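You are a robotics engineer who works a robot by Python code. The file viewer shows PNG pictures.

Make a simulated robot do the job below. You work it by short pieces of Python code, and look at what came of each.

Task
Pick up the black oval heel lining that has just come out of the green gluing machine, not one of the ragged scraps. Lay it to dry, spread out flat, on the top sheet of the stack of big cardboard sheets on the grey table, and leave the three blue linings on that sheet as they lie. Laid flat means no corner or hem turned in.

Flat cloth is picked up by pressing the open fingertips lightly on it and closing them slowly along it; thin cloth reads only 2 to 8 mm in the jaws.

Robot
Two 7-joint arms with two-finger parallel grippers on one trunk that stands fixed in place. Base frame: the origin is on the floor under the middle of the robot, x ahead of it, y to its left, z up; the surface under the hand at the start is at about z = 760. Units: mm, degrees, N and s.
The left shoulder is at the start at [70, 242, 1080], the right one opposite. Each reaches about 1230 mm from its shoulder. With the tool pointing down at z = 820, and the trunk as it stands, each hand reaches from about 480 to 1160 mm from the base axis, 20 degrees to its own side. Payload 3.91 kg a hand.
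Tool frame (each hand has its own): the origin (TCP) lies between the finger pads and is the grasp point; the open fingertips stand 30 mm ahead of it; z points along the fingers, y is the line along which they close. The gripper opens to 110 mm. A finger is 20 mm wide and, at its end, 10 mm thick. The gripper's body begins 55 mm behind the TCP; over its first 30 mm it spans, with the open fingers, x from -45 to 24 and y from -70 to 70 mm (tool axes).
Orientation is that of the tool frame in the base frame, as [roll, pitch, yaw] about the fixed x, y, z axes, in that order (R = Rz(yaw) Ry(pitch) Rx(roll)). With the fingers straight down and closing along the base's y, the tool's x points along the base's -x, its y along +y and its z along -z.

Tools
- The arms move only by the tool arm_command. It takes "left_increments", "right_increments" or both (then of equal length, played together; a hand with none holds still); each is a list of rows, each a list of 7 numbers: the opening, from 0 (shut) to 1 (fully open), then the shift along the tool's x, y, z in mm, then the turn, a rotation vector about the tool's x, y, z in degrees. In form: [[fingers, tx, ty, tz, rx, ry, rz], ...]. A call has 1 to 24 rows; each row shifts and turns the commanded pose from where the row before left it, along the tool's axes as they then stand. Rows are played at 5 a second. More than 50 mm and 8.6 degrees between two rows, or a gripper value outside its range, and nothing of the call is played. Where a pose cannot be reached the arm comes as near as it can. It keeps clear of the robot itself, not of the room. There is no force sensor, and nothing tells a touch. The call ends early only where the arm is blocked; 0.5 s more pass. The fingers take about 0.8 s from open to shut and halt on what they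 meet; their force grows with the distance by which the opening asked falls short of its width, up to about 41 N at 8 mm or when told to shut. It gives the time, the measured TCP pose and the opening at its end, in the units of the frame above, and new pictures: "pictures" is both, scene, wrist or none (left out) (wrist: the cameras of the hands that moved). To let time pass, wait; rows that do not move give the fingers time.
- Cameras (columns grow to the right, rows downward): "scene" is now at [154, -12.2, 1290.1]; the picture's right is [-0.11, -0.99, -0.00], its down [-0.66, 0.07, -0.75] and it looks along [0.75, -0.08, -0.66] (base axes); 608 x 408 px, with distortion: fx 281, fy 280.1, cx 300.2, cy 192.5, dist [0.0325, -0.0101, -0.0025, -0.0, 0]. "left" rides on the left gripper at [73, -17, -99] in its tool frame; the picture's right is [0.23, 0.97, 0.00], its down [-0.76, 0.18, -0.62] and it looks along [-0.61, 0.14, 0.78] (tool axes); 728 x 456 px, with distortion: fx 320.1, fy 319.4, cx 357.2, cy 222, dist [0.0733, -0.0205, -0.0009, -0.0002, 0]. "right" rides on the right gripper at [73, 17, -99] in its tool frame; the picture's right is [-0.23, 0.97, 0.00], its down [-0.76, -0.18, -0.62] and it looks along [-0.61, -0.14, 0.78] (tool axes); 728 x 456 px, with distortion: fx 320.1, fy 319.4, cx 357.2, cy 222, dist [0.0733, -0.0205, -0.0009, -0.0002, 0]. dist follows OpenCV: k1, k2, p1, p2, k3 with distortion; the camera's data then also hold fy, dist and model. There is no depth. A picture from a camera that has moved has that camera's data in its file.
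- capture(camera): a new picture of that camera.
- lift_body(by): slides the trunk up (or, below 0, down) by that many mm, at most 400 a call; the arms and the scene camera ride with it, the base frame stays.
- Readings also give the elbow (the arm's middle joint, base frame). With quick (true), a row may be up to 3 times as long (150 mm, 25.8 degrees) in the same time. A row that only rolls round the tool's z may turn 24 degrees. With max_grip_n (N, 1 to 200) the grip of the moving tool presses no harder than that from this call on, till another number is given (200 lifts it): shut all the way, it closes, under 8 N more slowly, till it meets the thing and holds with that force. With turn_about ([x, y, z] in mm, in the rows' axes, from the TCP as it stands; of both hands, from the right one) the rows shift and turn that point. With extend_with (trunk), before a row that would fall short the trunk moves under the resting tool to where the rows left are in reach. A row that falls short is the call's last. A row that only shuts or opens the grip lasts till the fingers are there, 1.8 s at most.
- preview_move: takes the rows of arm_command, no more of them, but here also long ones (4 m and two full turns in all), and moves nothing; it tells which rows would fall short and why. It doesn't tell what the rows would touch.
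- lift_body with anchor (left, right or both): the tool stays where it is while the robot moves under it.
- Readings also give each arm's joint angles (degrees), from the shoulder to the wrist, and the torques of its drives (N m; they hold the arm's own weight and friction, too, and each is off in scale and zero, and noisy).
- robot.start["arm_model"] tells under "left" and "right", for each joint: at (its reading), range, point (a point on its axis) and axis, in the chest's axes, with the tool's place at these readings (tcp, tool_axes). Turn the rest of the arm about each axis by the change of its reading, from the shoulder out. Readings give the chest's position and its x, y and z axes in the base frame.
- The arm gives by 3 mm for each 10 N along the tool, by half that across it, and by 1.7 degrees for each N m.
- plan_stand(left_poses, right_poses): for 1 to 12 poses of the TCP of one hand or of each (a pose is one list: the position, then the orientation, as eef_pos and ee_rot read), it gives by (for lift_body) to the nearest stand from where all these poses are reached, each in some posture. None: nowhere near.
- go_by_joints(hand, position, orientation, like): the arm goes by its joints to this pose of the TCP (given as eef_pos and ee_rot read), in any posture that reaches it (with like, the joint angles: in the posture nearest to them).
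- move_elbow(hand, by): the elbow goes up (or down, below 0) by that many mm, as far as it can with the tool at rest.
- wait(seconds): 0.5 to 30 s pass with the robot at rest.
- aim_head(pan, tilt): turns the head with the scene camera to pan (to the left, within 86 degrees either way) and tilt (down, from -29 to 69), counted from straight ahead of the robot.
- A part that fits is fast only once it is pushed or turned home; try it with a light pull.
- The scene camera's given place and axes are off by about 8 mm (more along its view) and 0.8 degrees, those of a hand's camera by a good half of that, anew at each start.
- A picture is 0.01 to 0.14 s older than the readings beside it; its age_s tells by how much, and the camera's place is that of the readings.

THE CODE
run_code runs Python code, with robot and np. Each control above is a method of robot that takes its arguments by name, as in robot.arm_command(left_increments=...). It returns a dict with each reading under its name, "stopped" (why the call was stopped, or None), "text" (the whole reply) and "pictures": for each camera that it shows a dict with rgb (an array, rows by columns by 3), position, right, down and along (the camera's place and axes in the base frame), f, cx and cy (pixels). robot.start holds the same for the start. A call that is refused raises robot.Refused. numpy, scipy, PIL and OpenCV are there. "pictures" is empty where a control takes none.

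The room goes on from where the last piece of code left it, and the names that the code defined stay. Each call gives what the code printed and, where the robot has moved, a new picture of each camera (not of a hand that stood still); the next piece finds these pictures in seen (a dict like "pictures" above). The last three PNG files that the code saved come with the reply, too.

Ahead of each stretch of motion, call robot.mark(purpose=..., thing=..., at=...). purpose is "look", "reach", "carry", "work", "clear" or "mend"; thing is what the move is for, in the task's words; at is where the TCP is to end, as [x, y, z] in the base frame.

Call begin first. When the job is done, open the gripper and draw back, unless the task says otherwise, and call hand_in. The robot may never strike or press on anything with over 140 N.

Request:
begin()

```text
The code runs in /workdir/runs/start0.
clock: 0.0
left_eef_pos: [728.6, 121.6, 1125.2]
left_ee_rot: [179.9, -0.2, -179.9]
left_finger_gap: 110.0
left_joint angles: [90.9, 35.9, -64.0, 103.7, 97.1, -115.3, 69.6]
left_joint torques: [36.17, 0.45, 27.01, -1.69, -0.17, -0.1, 0.11]
left_elbow: [525.7, 529.5, 1103.9]
right_eef_pos: [647.1, -361.2, 1171.0]
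right_ee_rot: [-180.0, 0.0, -180.0]
right_finger_gap: 110.0
right_joint angles: [100.3, 61.8, -69.1, 111.9, 106.6, -115.3, 54.7]
right_joint torques: [48.67, -6.06, 14.54, -2.62, 0.18, 0.22, 0.04]
right_elbow: [348.4, -701.7, 1142.7]
trunk travel left (down, up): [-525.0, 415.0]
chest position: [10.1, -1.0, 1078.7]
chest axes: [[1.0, -0.0002, -0.0094], [0.0002, 1.0, 0.0017], [0.0094, -0.0017, 1.0]]
head pan, tilt: [-6.2, 40.7]
at 0 s; pictures: scene, right, left
```

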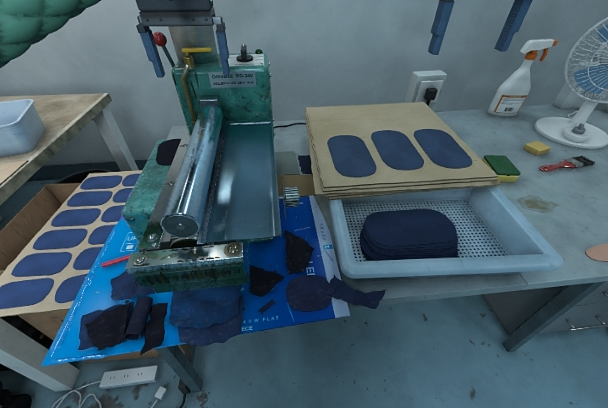

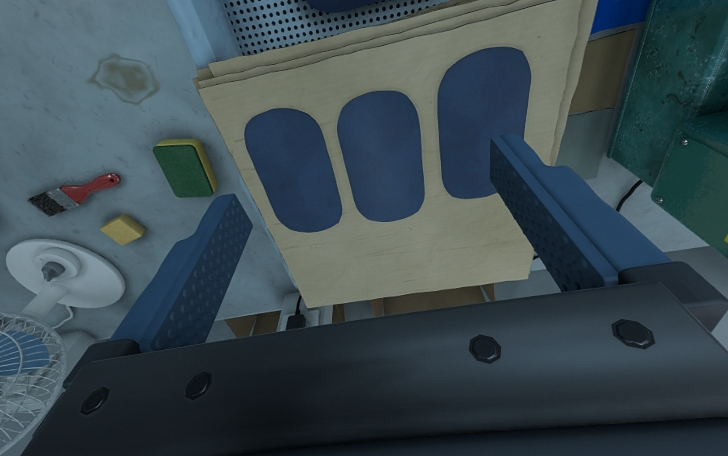

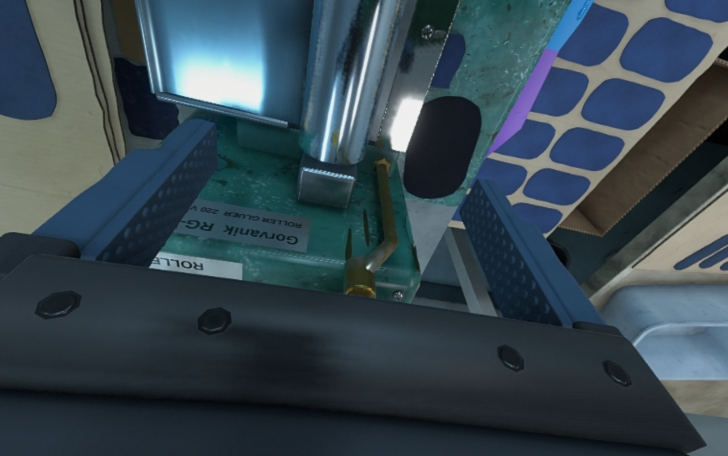

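```python
import cv2, json
from PIL import Image
print(robot.start.keys())
for k,p in robot.start['pictures'].items():
    print(k,{a:b for a,b in p.items() if a!='rgb'})
print(robot.start['arm_model'])
P0=robot.start['pictures']
def up(p,name,box=None,s=2,gam=1.0):
    im=p['rgb'] if isinstance(p,dict) else p
    if box: im=im[box[1]:box[3],box[0]:box[2]]
    im=(255*(im/255.0)**gam).astype(np.uint8)
    im=cv2.resize(im,None,fx=s,fy=s,interpolation=cv2.INTER_CUBIC)
    Image.fromarray(im).save(name)
up(P0['scene'],'a.png',s=2.5,gam=0.8)
up(P0['left'],'b.png',(300,0,600,260),s=4,gam=0.7)
up(P0['scene'],'c.png',(100,80,300,280),s=5,gam=0.7)
```

```text
dict_keys(['stopped', 'text', 'clock', 'left_eef_pos', 'left_ee_rot', 'left_finger_gap', 'left_joint angles', 'left_joint torques', 'left_elbow', 'right_eef_pos', 'right_ee_rot', 'right_finger_gap', 'right_joint angles', 'right_joint torques', 'right_elbow', 'trunk travel left (down, up)', 'chest position', 'chest axes', 'head pan, tilt', 'pictures', 'arm_model'])
scene {'position': array([ 154. ,  -12.2, 1290.1]), 'right': array([-1.088e-01, -9.941e-01, -6.000e-04]), 'down': array([-0.6555,  0.0722, -0.7518]), 'along': array([ 0.7473, -0.0814, -0.6594]), 'f': 281.0, 'cx': 300.2, 'cy': 192.5, 'fy': 280.1, 'dist': array([ 0.0325, -0.0101, -0.0025, -0.    ,  0.    ]), 'model': 'radial', 'age_s': 0.032}
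right {'position': array([ 574.8, -341.6, 1270.2]), 'right': array([ 2.272e-01,  9.738e-01, -6.000e-04]), 'down': array([ 0.7629, -0.1776,  0.6216]), 'along': array([ 0.6052, -0.1417, -0.7833]), 'f': 320.1, 'cx': 357.2, 'cy': 222.0, 'fy': 319.4, 'dist': array([ 0.0733, -0.0205, -0.0009, -0.0002,  0.    ]), 'model': 'radial', 'age_s': 0.023}
left {'position': array([ 656.3,  105.7, 1224.9]), 'right': array([-0.2267,  0.9739,  0.0026]), 'down': array([0.7627, 0.1758, 0.6224]), 'along': array([ 0.6057,  0.1432, -0.7827]), 'f': 320.1, 'cx': 357.2, 'cy': 222.0, 'fy': 319.4, 'dist': array([ 0.0733, -0.0205, -0.0009, -0.0002,  0.    ]), 'model': 'radial', 'age_s': 0.033}
{'left': {'at': [90.94, 35.86, -64.05, 103.71, 97.06, -115.32, 69.56], 'range': [[-66.0, 170.0], [-23.0, 147.0], [-147.0, 147.0], [2.0, 144.0], [-164.0, 164.0], [-115.0, 115.0], [-172.0, 172.0]], 'point': [[59.9, 157.7, 1.1], [59.9, 244.3, 0.9], [191.3, 339.3, 4.1], [517.1, 534.1, 28.5], [600.2, 413.7, 102.6], [704.9, 126.4, 250.2], [705.9, 126.4, 195.2]], 'axis': [[0.0, -1.0, 0.0017], [-0.0258, 0.0017, 0.9997], [-0.8102, -0.5858, -0.0199], [0.2795, -0.3562, -0.8916], [-0.3086, 0.8461, -0.4347], [-0.9367, -0.3498, -0.016], [-0.0177, 0.0018, 0.9998]], 'slides': [False, False, False, False, False, False, False], 'tcp': [708.3, 126.1, 60.2], 'tool_axes': [[-0.9998, -0.0006, -0.0177], [-0.0006, 1.0, -0.0018], [0.0177, -0.0018, -0.9998]]}, 'right': {'at': [100.29, 61.82, -69.05, 111.94, 106.56, -115.32, 54.71], 'range': [[-66.0, 170.0], [-23.0, 147.0], [-147.0, 147.0], [2.0, 144.0], [-164.0, 164.0], [-115.0, 115.0], [-172.0, 172.0]], 'point': [[59.9, -154.1, 1.6], [59.9, -240.7, 1.7], [135.1, -383.7, 16.3], [338.2, -700.9, 69.2], [446.6, -607.1, 148.8], [621.2, -356.1, 296.3], [622.2, -356.3, 241.4]], 'axis': [[0.0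, -1.0, 0.0017], [0.1878, -0.0016, -0.9822], [0.4639, -0.8813, 0.0901], [-0.4849, -0.1674, 0.8584], [0.5143, 0.7392, 0.4348], [0.8162, -0.5775, 0.0164], [0.0179, -0.003, -0.9998]], 'slides': [False, False, False, False, False, False, False], 'tcp': [624.6, -356.7, 106.4], 'tool_axes': [[-0.9998, -0.0002, -0.0179], [-0.0001, 1.0, -0.003], [0.0179, -0.003, -0.9998]]}}
at 0 s; pictures: a.png, b.png, c.png
```

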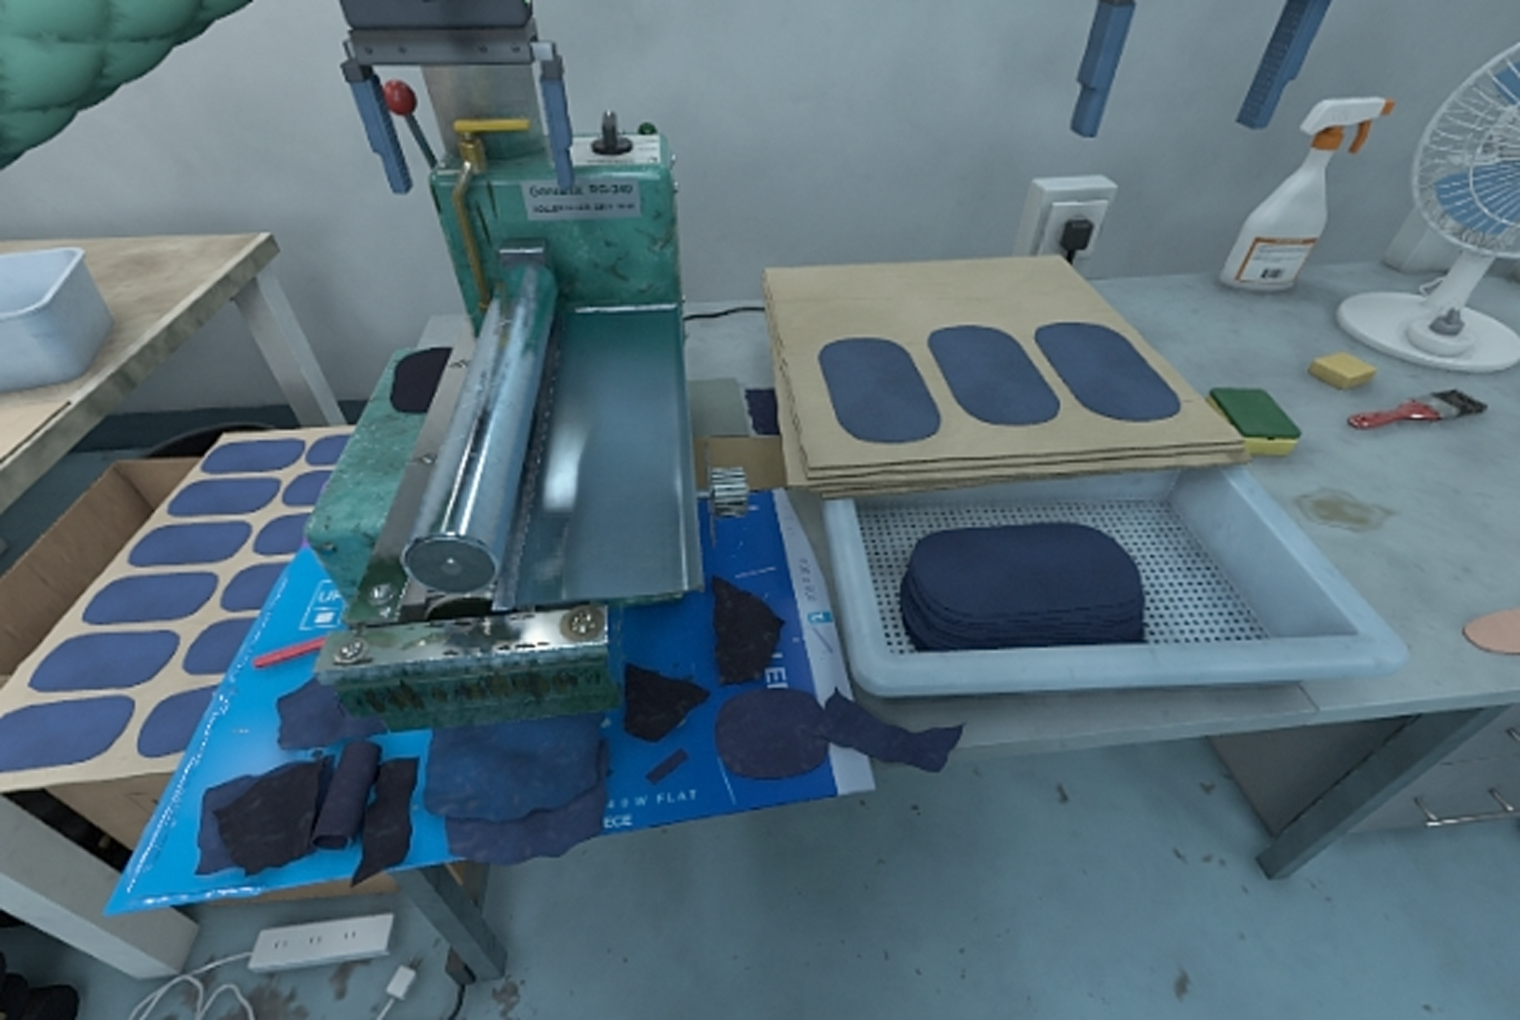

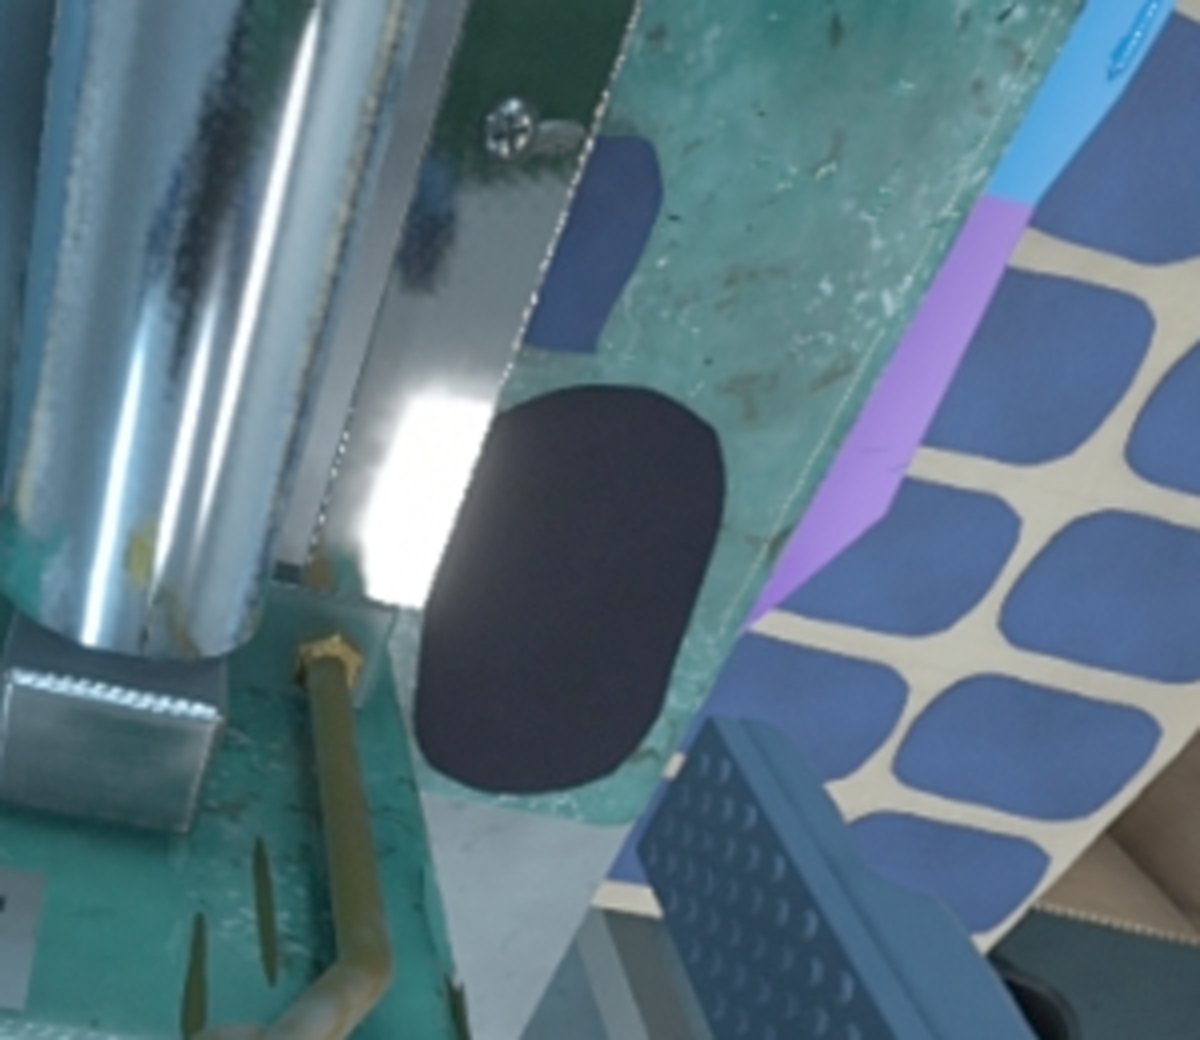

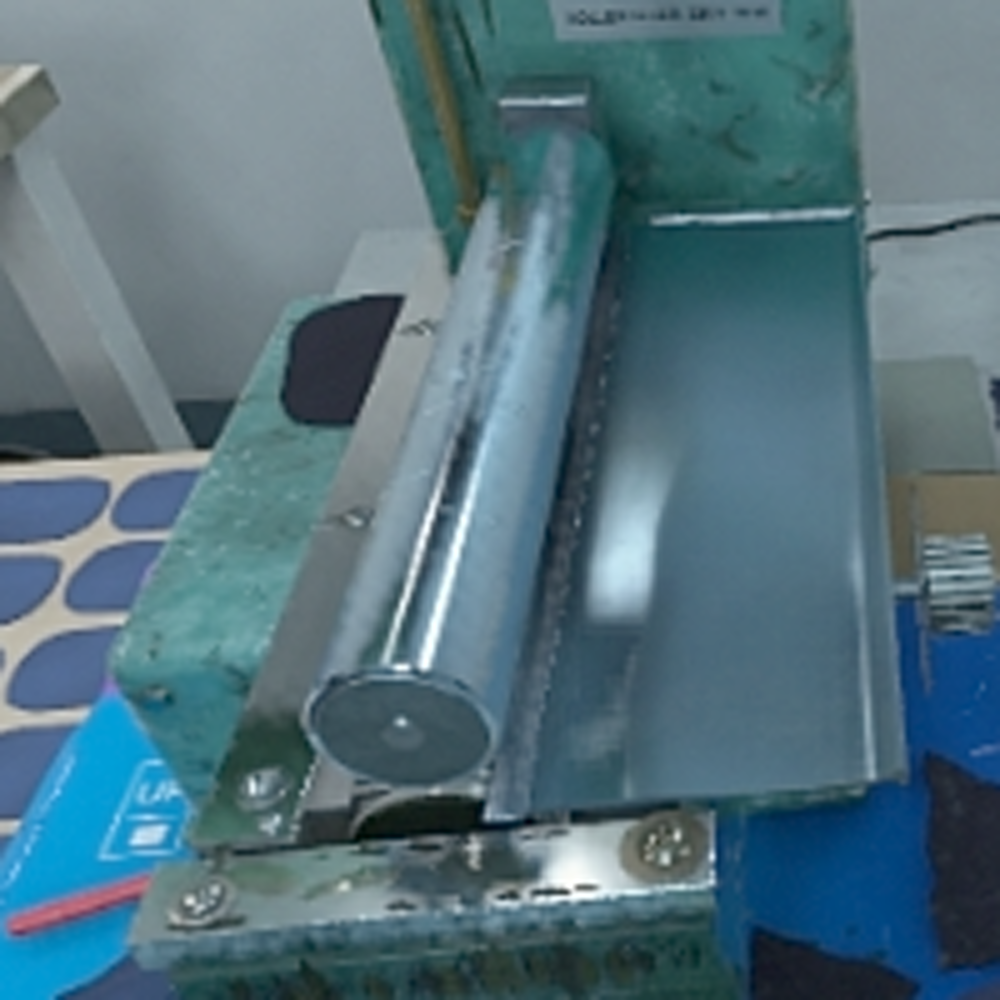

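```python
from scipy.spatial.transform import Rotation as Rot
np.set_printoptions(precision=1,suppress=True,linewidth=150)
def Kof(p): return np.array([[p['f'],0,p['cx']],[0,p.get('fy',p['f']),p['cy']],[0,0,1.]])
def Rc(p):
    M=np.array([p['right'],p['down'],p['along']]).T
    u,s,vt=np.linalg.svd(M); return u@vt
def ray(p,uv):
    n=cv2.undistortPoints(np.array(uv,float).reshape(-1,1,2),Kof(p),np.array(p['dist'],float)).reshape(-1,2)
    d=(Rc(p)@np.c_[n,np.ones(len(n))].T).T
    d/=np.linalg.norm(d,axis=1)[:,None]
    return d if np.ndim(uv)>1 else d[0]
def onz(p,uv,z):
    d=ray(p,uv); o=np.array(p['position'],float)
    t=(z-o[2])/d[...,2]
    return o+d*np.asarray(t)[...,None]
def proj(p,X):
    X=np.array(X,float).reshape(-1,3)
    c=(X-p['position'])@Rc(p)
    uv,_=cv2.projectPoints(c,np.zeros(3),np.zeros(3),Kof(p),np.array(p['dist'],float))
    return uv.reshape(-1,2)
def tri(*obs):
    A=np.zeros((3,3));b=np.zeros(3)
    for p,uv in obs:
        d=ray(p,uv);M=np.eye(3)-np.outer(d,d);A+=M;b+=M@p['position']
    X=np.linalg.solve(A,b)
    return X,[ (proj(p,X)[0]-uv).round(1).tolist() for p,uv in obs]
S,L,R=P0['scene'],P0['left'],P0['right']
print('screw',tri((S,(100+352/5,80+519/5)),(L,(300+510/4,127/4))))
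print('pipe foot',tri((S,(100+466/5,80+213/5)),(L,(300+330/4,660/4))))
print('block corner',tri((S,(100+502/5,80+102/5)),(L,(300+218/4,712/4))))
print('block corner2',tri((S,(100+586/5,80+100/5)),(L,(300+12/4,678/4))))
print('ledge far corner',tri((S,(100+292/5,80+302/5)),(L,(300+628/4,820/4))))
print('sheet far L',tri((S,(765/2.5,269/2.5)),(R,(528,279))))
print('sheet far R',tri((S,(1060/2.5,255/2.5)),(R,(307,307))))
print('sheet near R',tri((S,(1243/2.5,440/2.5)),(R,(196,82))))
up(R,'a.png',(150,0,650,330),s=3,gam=0.8)
up(S,'b.png',(290,90,520,210),s=6,gam=0.8)
up(L,'c.png',s=2,gam=0.7)
```

```text
screw (array([684.6, 204.5, 878.1]), [[11.3, -1.1], [26.3, -1.8]])
pipe foot (array([779.8, 163.6, 978.7]), [[2.7, -0.2], [7.0, 0.2]])
block corner (array([ 763.8,  133.4, 1037.5]), [[1.9, -0.3], [5.8, -0.2]])
block corner2 (array([ 765. ,   98.7, 1037.2]), [[1.6, -0.6], [5.7, -0.8]])
ledge far corner (array([860.5, 290.8, 889.4]), [[2.2, 0.4], [4.2, 1.0]])
sheet far L (array([1099.6, -135.8,  856.7]), [[-0.1, -0.2], [-0.3, -0.3]])
sheet far R (array([1092.4, -568.8,  856. ]), [[0.3, 0.2], [0.5, 0.3]])
sheet near R (array([ 641.9, -548.4,  865.1]), [[1.7, 0.1], [3.2, 1.0]])
at 0 s; pictures: a.png, b.png, c.png
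```

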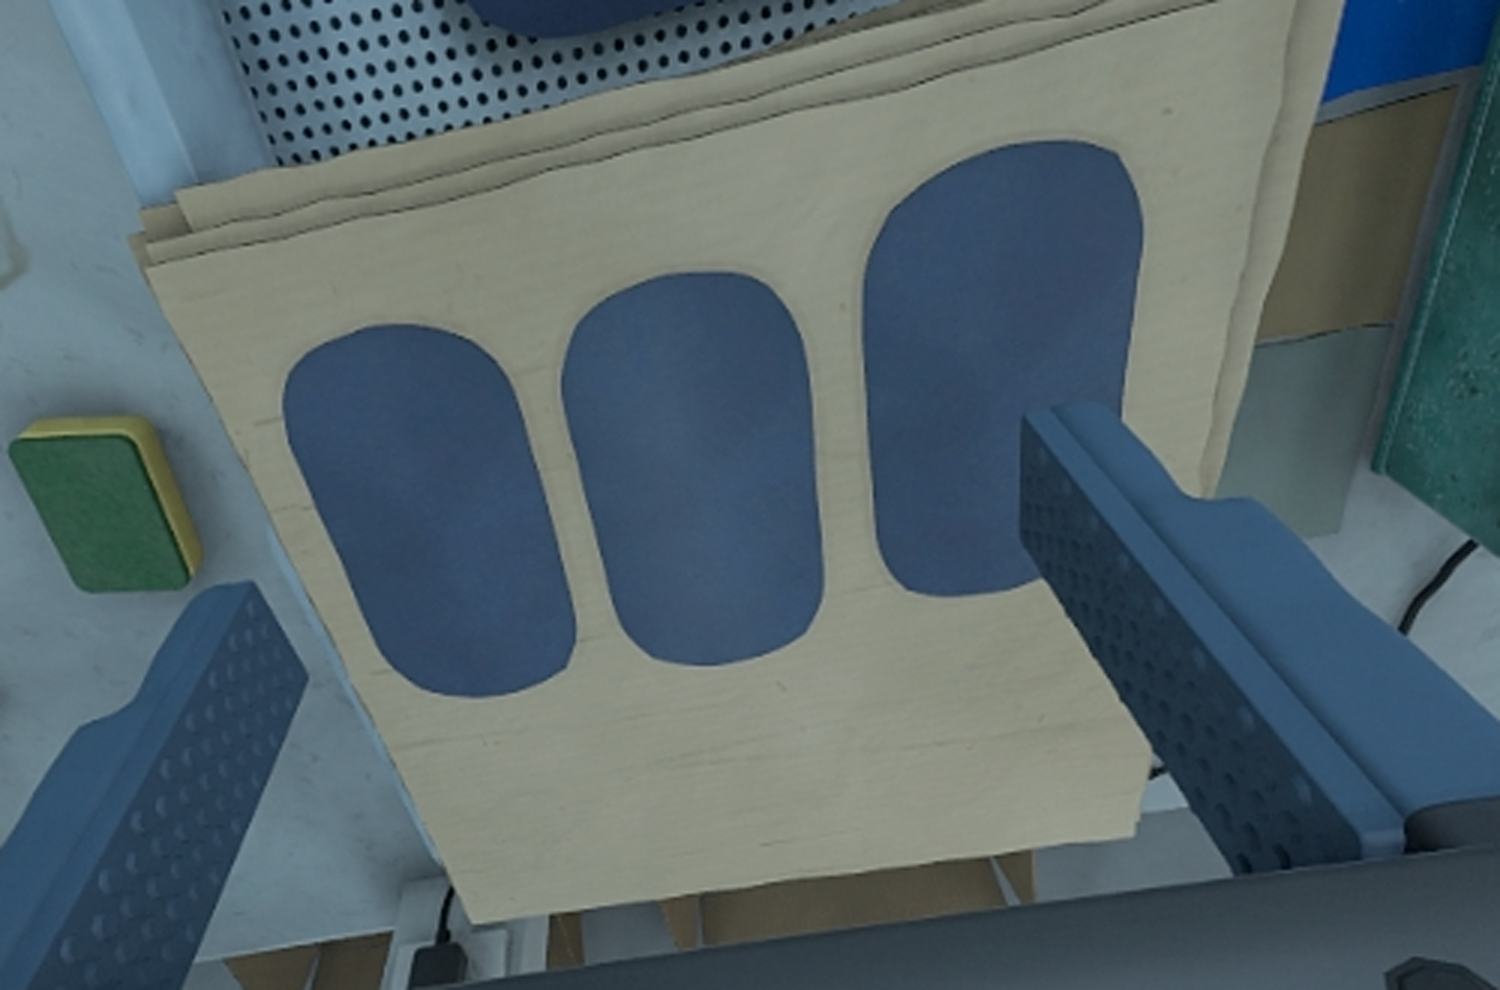

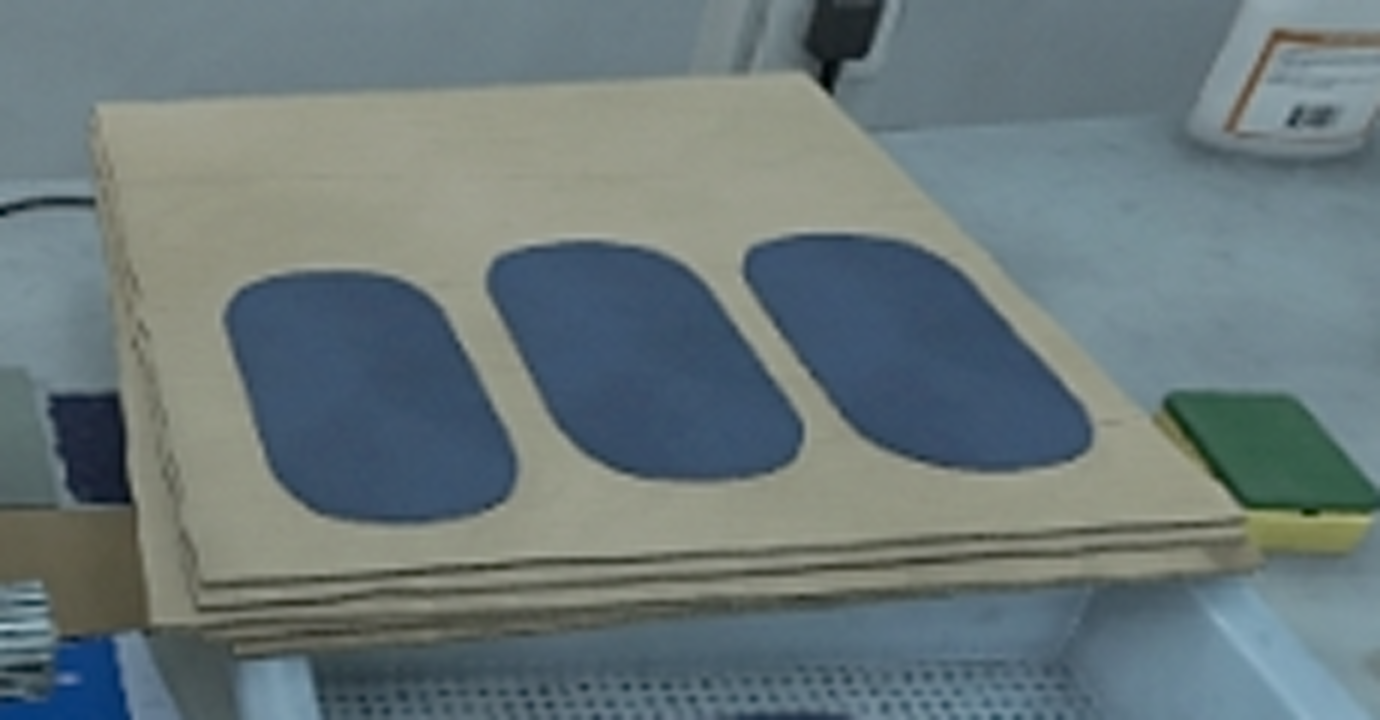

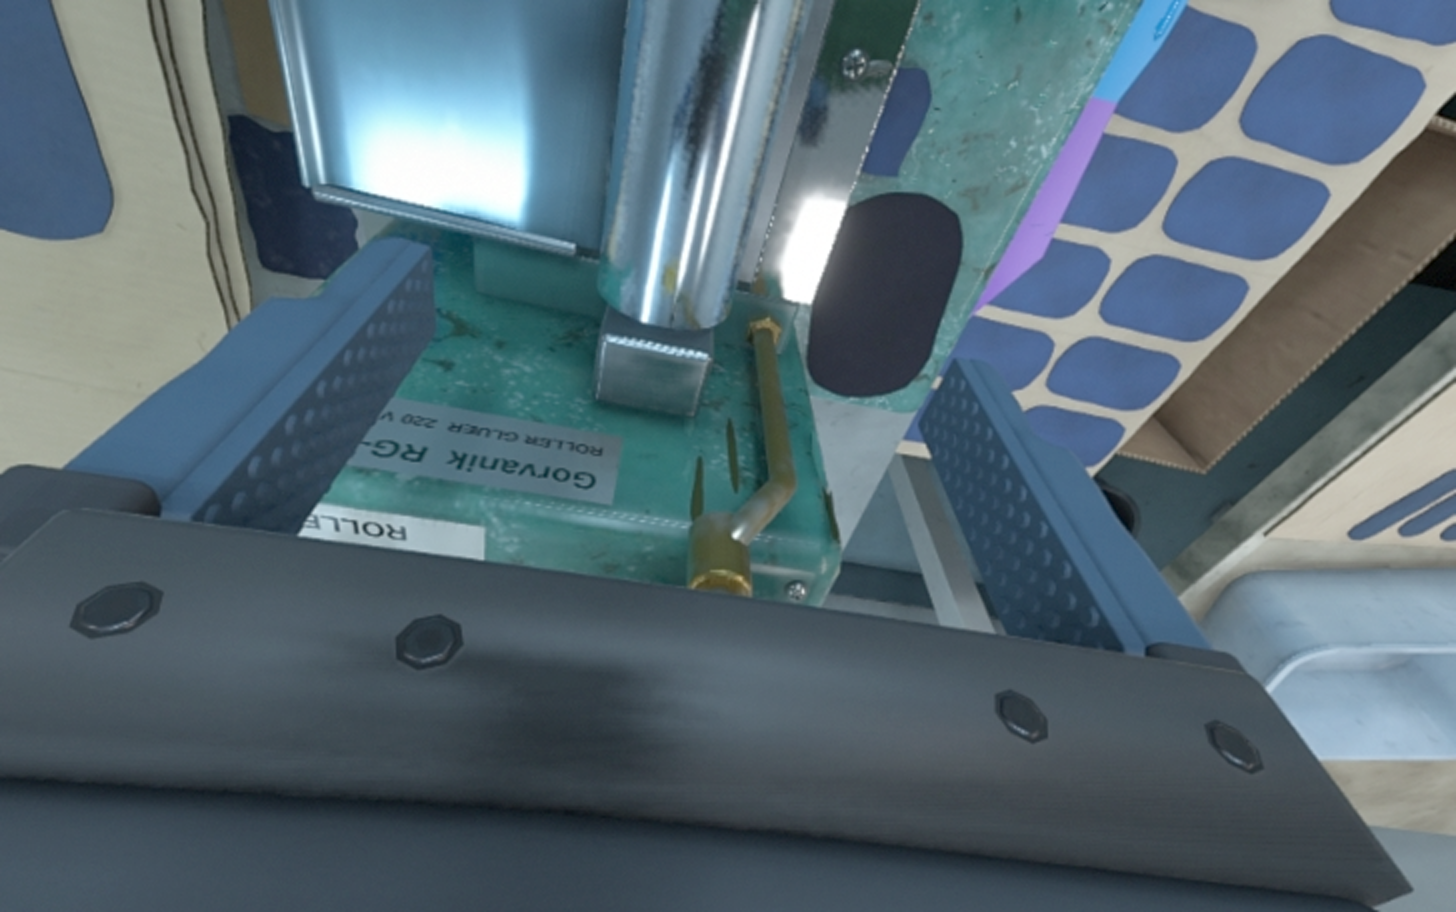

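```python
print('screw',tri((S,(100+420/5,80+328/5)),(L,(300+510/4,127/4))))
for z in (850,870,890,910):
    print(z)
    print(' L',onz(L,[(300+x/4,y/4) for x,y in [(600,385),(715,430),(722,500),(660,715),(520,793),(420,745),(430,600),(495,415),(628,820),(1075,10)]],z)[:,:2].tolist().__repr__()[:0],
      onz(L,[(300+x/4,y/4) for x,y in [(600,385),(715,430),(722,500),(660,715),(520,793),(420,745),(430,600),(495,415),(628,820),(1075,10)]],z)[:,:2].round().tolist())
    print(' S',onz(S,[(100+x/5,80+y/5) for x,y in [(340,427),(295,418),(280,385),(295,325),(360,297),(403,295),(292,302),(115,655)]],z)[:,:2].round().tolist())
def ortho(p,z,x0,x1,y0,y1,s=2,gam=0.7):
    xs=np.arange(x1,x0,-1/s);ys=np.arange(y1,y0,-1/s)
    X,Y=np.meshgrid(xs,ys,indexing='ij')
    Pp=np.stack([X,Y,np.full_like(X,z)],-1).reshape(-1,3)
    c=(Pp-p['position'])@Rc(p)
    x=c[:,0]/c[:,2];y=c[:,1]/c[:,2];r2=x*x+y*y;k1,k2,p1,p2,k3=p['dist']
    f=1+k1*r2+k2*r2*r2
    u=p['f']*(x*f+2*p1*x*y+p2*(r2+2*x*x))+p['cx'];v=p['fy']*(y*f+p1*(r2+2*y*y)+2*p2*x*y)+p['cy']
    bad=(c[:,2]<=0)|(r2>3);u[bad]=-10
    im=cv2.remap(p['rgb'],u.reshape(X.shape).astype('f4'),v.reshape(X.shape).astype('f4'),cv2.INTER_CUBIC)
    im=(255*(im/255.)**gam).astype(np.uint8).copy()
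    for gx in range(int(np.ceil(x0/50))*50,int(x1),50):
        r=int((x1-gx)*s);cv2.line(im,(0,r),(im.shape[1],r),(255,255,0),1);cv2.putText(im,str(gx),(2,r-2),0,0.45,(255,0,0),1)
    for gy in range(int(np.ceil(y0/50))*50,int(y1),50):
        c_=int((y1-gy)*s);cv2.line(im,(c_,0),(c_,im.shape[0]),(255,255,0),1);cv2.putText(im,str(gy),(c_+2,12),0,0.45,(255,0,0),1)
    return im
Image.fromarray(np.hstack([ortho(S,880,500,950,50,400),ortho(L,880,500,950,50,400)])).save('a.png')
Image.fromarray(np.hstack([ortho(S,858,600,1150,-620,-80,1.4),ortho(R,858,600,1150,-620,-80,1.4)])).save('b.png')
```

```text
screw (array([679.9, 165.6, 977.7]), [[3.1, -0.0], [9.1, 0.1]])
850
 L  [[746.0, 235.0], [751.0, 272.0], [769.0, 284.0], [842.0, 298.0], [882.0, 264.0], [871.0, 224.0], [819.0, 210.0], [760.0, 209.0], [884.0, 306.0], [645.0, 308.0]]
 S [[799.0, 270.0], [810.0, 295.0], [843.0, 311.0], [906.0, 319.0], [935.0, 289.0], [935.0, 264.0], [933.0, 328.0], [633.0, 325.0]]
870
 L  [[742.0, 228.0], [746.0, 263.0], [763.0, 274.0], [832.0, 288.0], [870.0, 256.0], [859.0, 218.0], [810.0, 204.0], [755.0, 204.0], [872.0, 295.0], [645.0, 298.0]]
 S [[770.0, 257.0], [780.0, 281.0], [812.0, 296.0], [872.0, 304.0], [899.0, 276.0], [899.0, 252.0], [897.0, 312.0], [611.0, 310.0]]
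890
 L  [[737.0, 221.0], [741.0, 254.0], [757.0, 265.0], [822.0, 278.0], [858.0, 248.0], [848.0, 211.0], [801.0, 199.0], [749.0, 198.0], [860.0, 285.0], [646.0, 287.0]]
 S [[740.0, 244.0], [750.0, 267.0], [780.0, 282.0], [838.0, 289.0], [864.0, 262.0], [864.0, 239.0], [862.0, 297.0], [590.0, 295.0]]
910
 L  [[732.0, 214.0], [736.0, 246.0], [751.0, 255.0], [812.0, 268.0], [846.0, 239.0], [836.0, 205.0], [793.0, 193.0], [744.0, 193.0], [848.0, 274.0], [646.0, 276.0]]
 S [[711.0, 231.0], [720.0, 253.0], [749.0, 267.0], [803.0, 274.0], [828.0, 248.0], [828.0, 227.0], [827.0, 281.0], [568.0, 279.0]]
at 0 s; pictures: a.png, b.png
```

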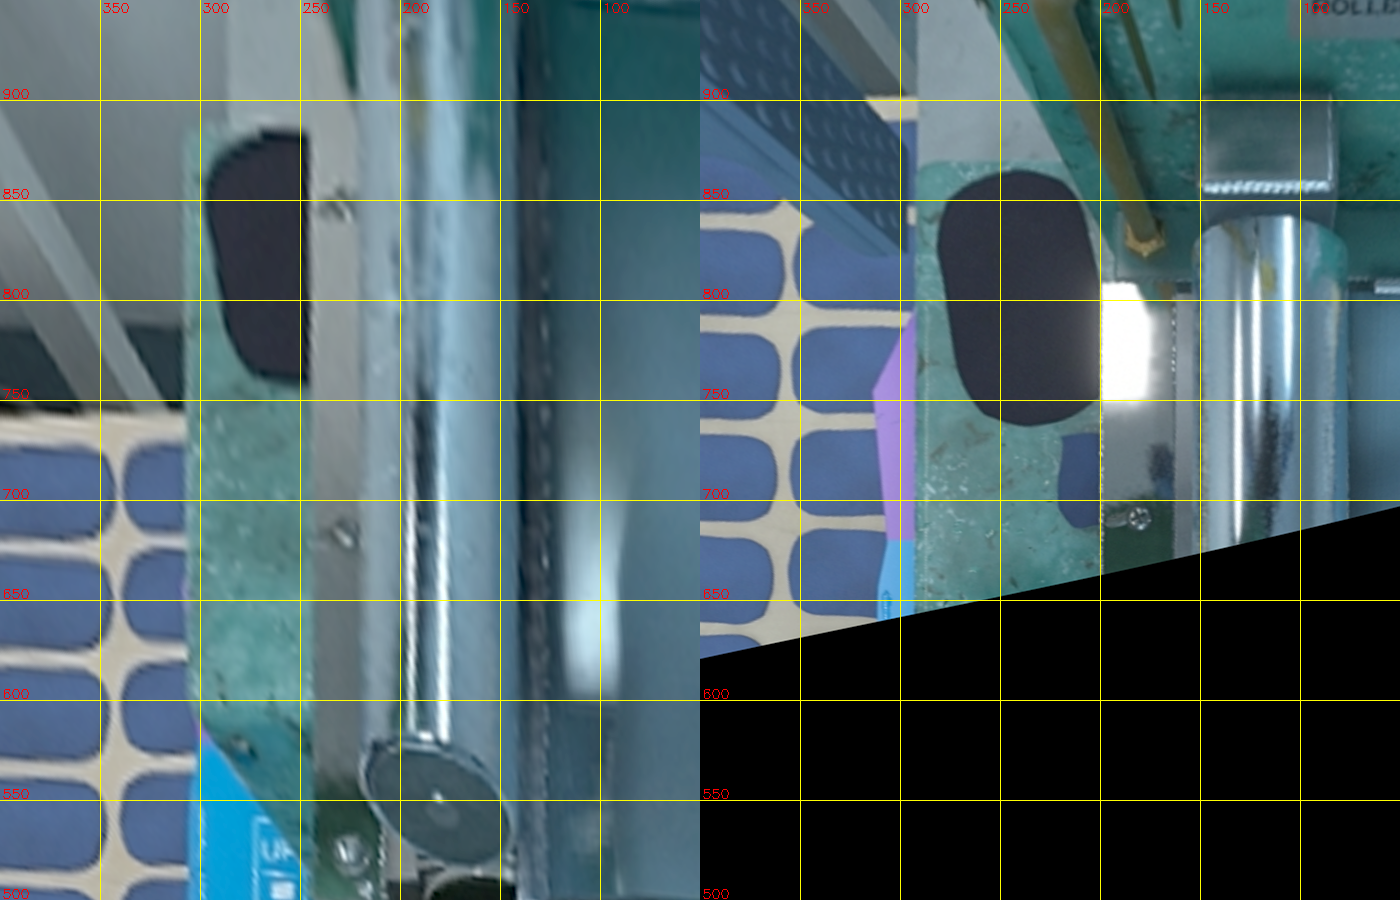

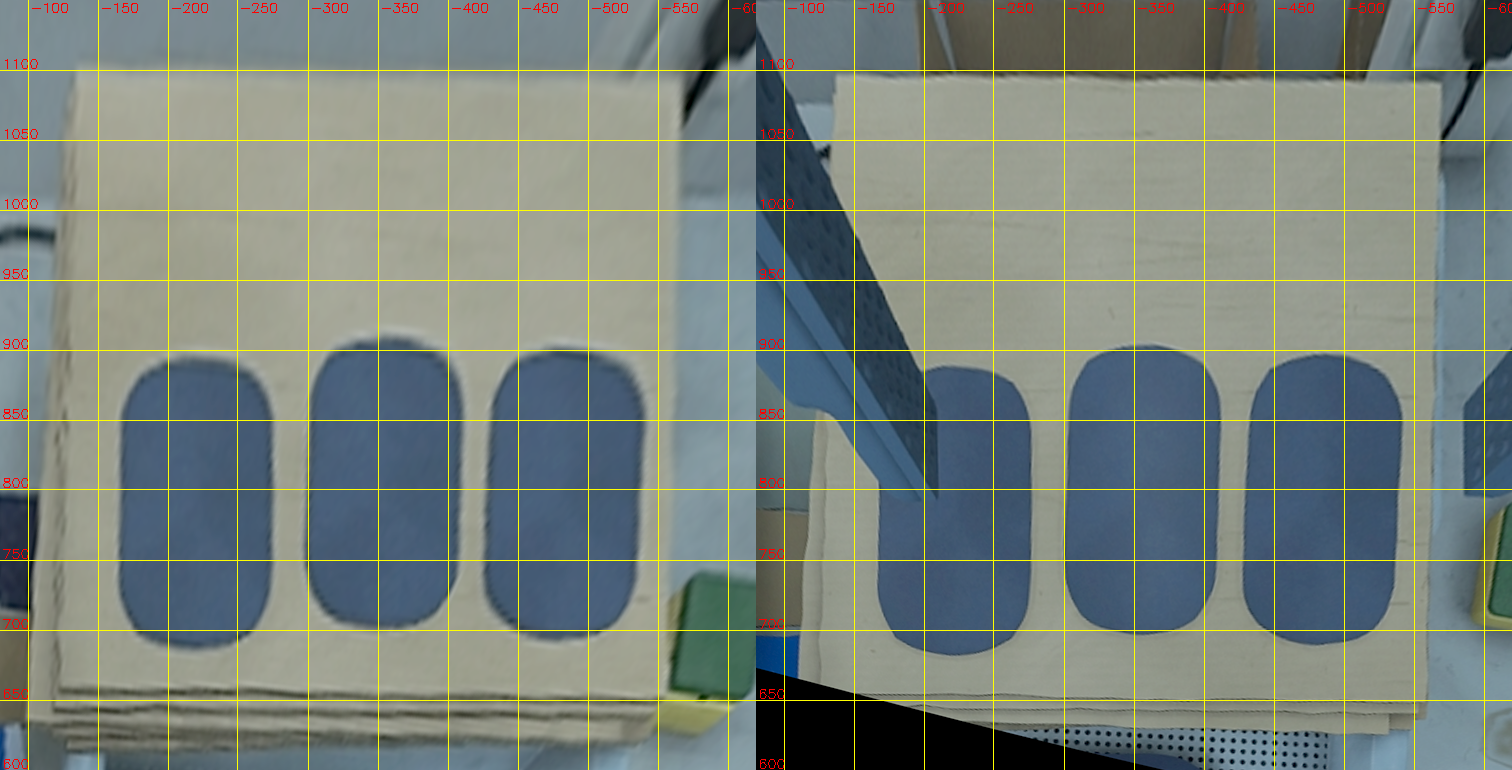

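```python
def onx(p,uv,x):
    d=ray(p,uv);o=p['position'];return o+d*((x-o[0])/d[0])
def ony(p,uv,y):
    d=ray(p,uv);o=p['position'];return o+d*((y-o[1])/d[1])
print('valve',tri((S,(470/2.5,150/2.5)),(L,(721/2,575/2))))
print('pipe bend',tri((S,(460/2.5,196/2.5)),(L,(786/2,485/2))))
print('label corner',tri((S,(528/2.5,219/2.5)),(L,(616/2,438/2))))
print('label corner top',tri((S,(521/2.5,181/2.5)),(L,(614/2,503/2))))
print('tower TL',tri((S,(432/2.5,175/2.5)),(L,(838/2,560/2))))
for x in (780,800,850,900,950):
    print(x,'ball',onx(S,(159.6,38.8),x),'lever foot',onx(S,(174,66),x),'TR',onx(S,(672/2.5,168/2.5),x),'knob',onx(S,(610/2.5,113/2.5),x),'tank',onx(S,(422/2.5,70/2.5),x),onx(S,(540/2.5,70/2.5),x))
print('roller end', [onz(S,(450/2.5,563/2.5),z) for z in (990,1000,1010)])
up(S,'a.png',(120,0,300,130),s=7,gam=0.7)
up(R,'b.png',(500,0,728,300),s=3,gam=0.6)
```

```text
valve (array([ 785.4,  142.6, 1112.5]), [[2.4, -0.2], [8.6, -0.2]])
pipe bend (array([ 780.8,  160.7, 1077.8]), [[1.5, 0.1], [4.5, 0.5]])
label corner (array([ 789.8,  109. , 1055.6]), [[2.3, -0.9], [8.0, -1.5]])
label corner top (array([ 790. ,  110.1, 1086.8]), [[1.5, -0.6], [5.6, -1.2]])
tower TL (array([ 799.2,  183.2, 1088.6]), [[1.8, 0.4], [5.5, 1.4]])
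780 ball [ 780.   187.9 1152. ] lever foot [ 780.   176.1 1103. ] TR [ 780.   -14.1 1095.5] knob [ 780.    31.6 1138.2] tank [ 780.   165.7 1169.5] [ 780.    79.9 1168.5]
800 ball [ 800.   194.3 1147.6] lever foot [ 800.   182.1 1097. ] TR [ 800.   -14.2 1089.3] knob [ 800.    33.  1133.4] tank [ 800.   171.4 1165.7] [ 800.    82.9 1164.6]
850 ball [ 850.   210.3 1136.5] lever foot [ 850.   197.2 1082.1] TR [ 850.   -14.4 1073.8] knob [ 850.    36.5 1121.2] tank [ 850.   185.6 1156. ] [ 850.    90.2 1154.9]
900 ball [ 900.   226.3 1125.5] lever foot [ 900.   212.2 1067.1] TR [ 900.   -14.5 1058.2] knob [ 900.    40.  1109.1] tank [ 900.   199.8 1146.4] [ 900.    97.6 1145.2]
950 ball [ 950.   242.2 1114.5] lever foot [ 950.   227.3 1052.2] TR [ 950.   -14.7 1042.7] knob [ 950.    43.5 1097. ] tank [ 950.   214.  1136.8] [ 950.   104.9 1135.5]
roller end [array([442.2, 128.4, 990. ]), array([ 432.6,  123.7, 1000. ]), array([ 423. ,  119.1, 1010. ])]
at 0 s; pictures: a.png, b.png
```

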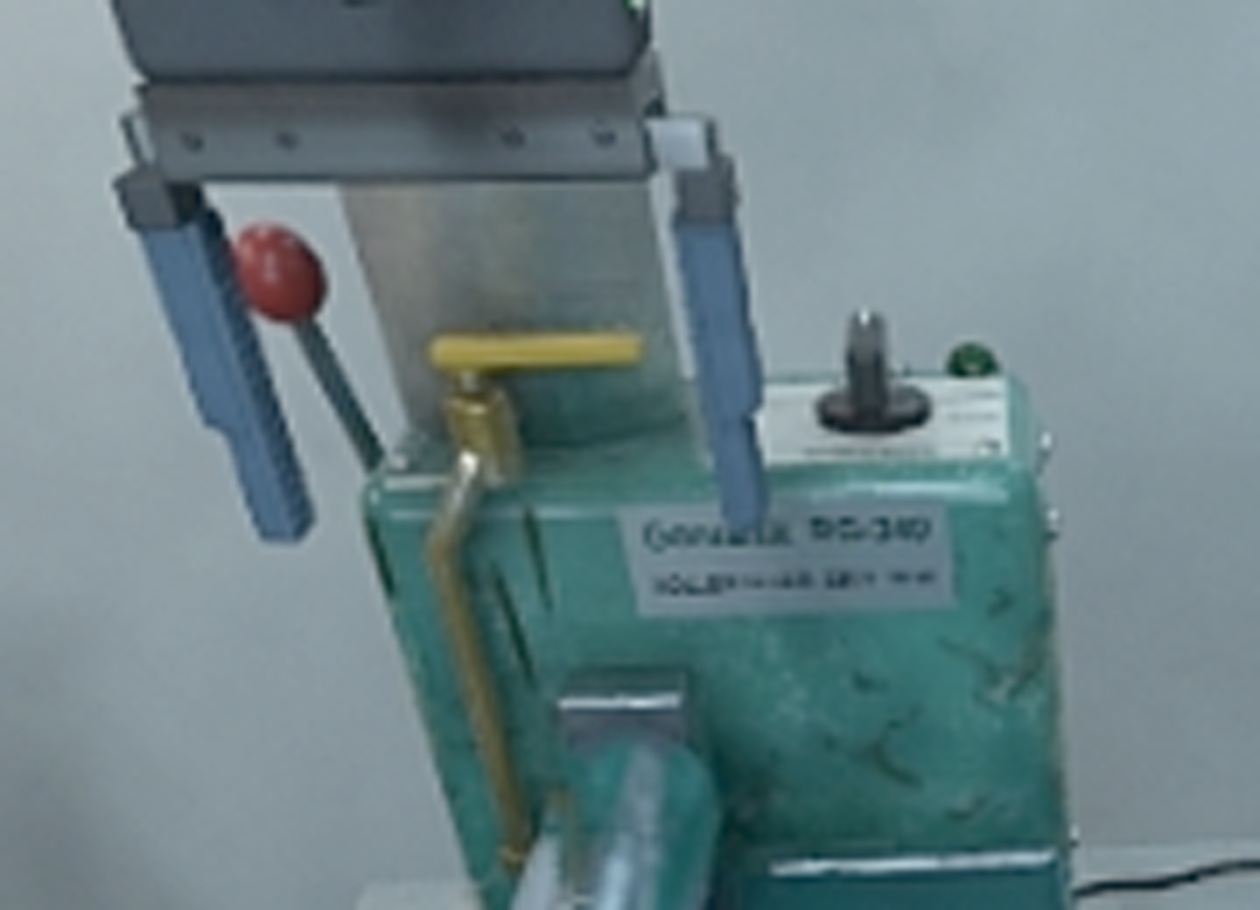

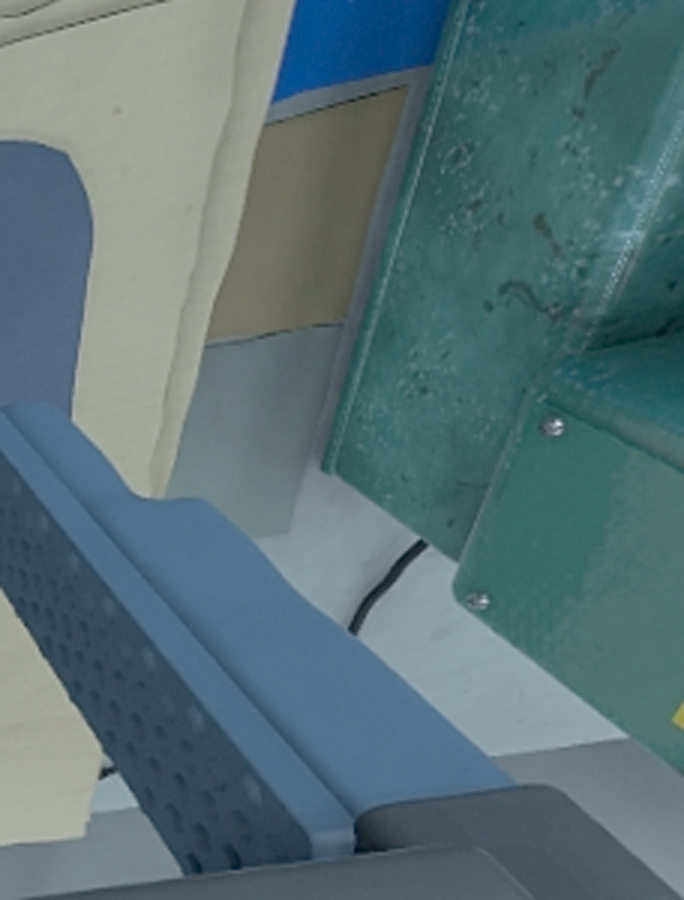

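```python
AM=robot.start['arm_model']['left']
def fk(q,rd):
    Ca=np.array(rd['chest axes']).T; Cp=np.array(rd['chest position'])
    Rm=np.eye(3);t=np.zeros(3);pts=[]
    for i in range(7):
        a=np.array(AM['axis'][i],float);a/=np.linalg.norm(a);p=np.array(AM['point'][i])
        pts.append(Rm@p+t)
        r=Rot.from_rotvec(a*np.radians(q[i]-AM['at'][i])).as_matrix()
        t=Rm@(p-r@p)+t;Rm=Rm@r
    tcp=Rm@np.array(AM['tcp'])+t
    return (Ca@np.array(pts).T).T+Cp, Ca@tcp+Cp, Ca@Rm@np.array(AM['tool_axes']).T
print(fk(robot.start['left_joint angles'],robot.start))
def pose(rd,h='left'): return np.array(rd[h+'_eef_pos'],float),Rot.from_euler('xyz',rd[h+'_ee_rot'],degrees=True).as_matrix()
def ori(az,lean):
    # az: azimuth of tool x; lean: hand body leans towards tool +x
    a=np.radians(az);l=np.radians(lean)
    h=np.array([np.cos(a),np.sin(a),0]);dn=np.array([0,0,-1.])
    x=h*np.cos(l)+dn*np.sin(l);z=-h*np.sin(l)+dn*np.cos(l)
    return np.array([x,np.cross(z,x),z]).T
def eul(Rm): return Rot.from_matrix(Rm).as_euler('xyz',degrees=True)
def mkrows(cur,poses):
    rows=[];p0,R0=cur
    for p,Rm,g in poses:
        rows.append([float(g)]+(R0.T@(np.array(p)-p0)).tolist()+Rot.from_matrix(R0.T@Rm).as_rotvec(degrees=True).tolist())
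        p0,R0=np.array(p,float),Rm
    return rows
cmd=pose(robot.start)
pl=[((715,270,1100),ori(140,10),.7),((760,275,1030),ori(101,18),.45),((768,236,922),ori(101,18),.45)]
r=robot.preview_move(left_increments=mkrows(cmd,pl));print(r)
pl2=pl+[((740,275,1050),ori(101,18),0),((660,200,1170),ori(130,18),0),((680,-100,1170),ori(170,18),0),((960,-190,1020),ori(180,18),0),((975,-280,900),ori(180,18),0)]
r=robot.preview_move(left_increments=mkrows(cmd,pl2));print(r)
```

```text
(array([[  70. ,  156.7, 1079.5],
       [  70.1,  243.3, 1079.5],
       [ 201.4,  338.3, 1081.5],
       [ 527.4,  533.3, 1103. ],
       [ 611.3,  412.9, 1176.1],
       [ 717.6,  125.5, 1322.5],
       [ 718. ,  125.5, 1267.5]]), array([ 719.1,  125.3, 1132.4]), array([[-1., -0.,  0.],
       [-0.,  1., -0.],
       [-0., -0., -1.]]))
{'stopped': None, 'text': 'every row is in reach', 'every row is in reach': '', 'pictures': {}}
{'stopped': None, 'text': 'every row is in reach', 'every row is in reach': '', 'pictures': {}}
at 0 s; pictures: scene
```

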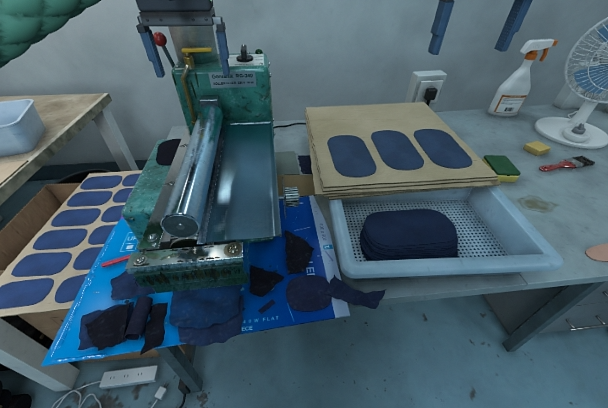

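```python
def toolpts(rd,h,pts):
    p,Rm=pose(rd,h);return p+np.array(pts,float)@Rm.T
def draw(p,X,name,box=None,s=3,gam=.7,lines=False):
    im=p['rgb'];b=box or (0,0,im.shape[1],im.shape[0])
    im=(255*(im[b[1]:b[3],b[0]:b[2]]/255.)**gam).astype(np.uint8)
    im=cv2.resize(im,None,fx=s,fy=s,interpolation=cv2.INTER_CUBIC)
    for u,v in proj(p,X):
        if abs(u)<3000 and abs(v)<3000: cv2.circle(im,(int((u-b[0]+.5)*s),int((v-b[1]+.5)*s)),3,(255,0,0),-1)
    Image.fromarray(im).save(name)
tips=[(x,y,30) for x in (-10,10) for y in (-65,-55,55,65)]
pts,_,_=fk(robot.start['left_joint angles'],robot.start)
fa=[pts[3]+(pts[5]-pts[3])*t for t in np.linspace(0,1,11)]
draw(S,np.vstack([toolpts(robot.start,'left',tips),toolpts(robot.start,'right',tips),fa]),'a.png',(0,0,608,130),s=3)
draw(L,toolpts(robot.start,'left',tips),'b.png',(130,80,560,260),s=3)
for uv in [(0,66),(50,35),(100,2)]:
    d=ray(S,uv);a=(pts[5]-pts[3]);a/=np.linalg.norm(a);n=np.cross(d,a);n/=np.linalg.norm(n);print('radius',abs(n@(pts[3]-S['position'])))
```

```text
radius 36.401695896387636
radius 40.43366486037232
radius 43.11791143338012
at 0 s; pictures: a.png, b.png
```

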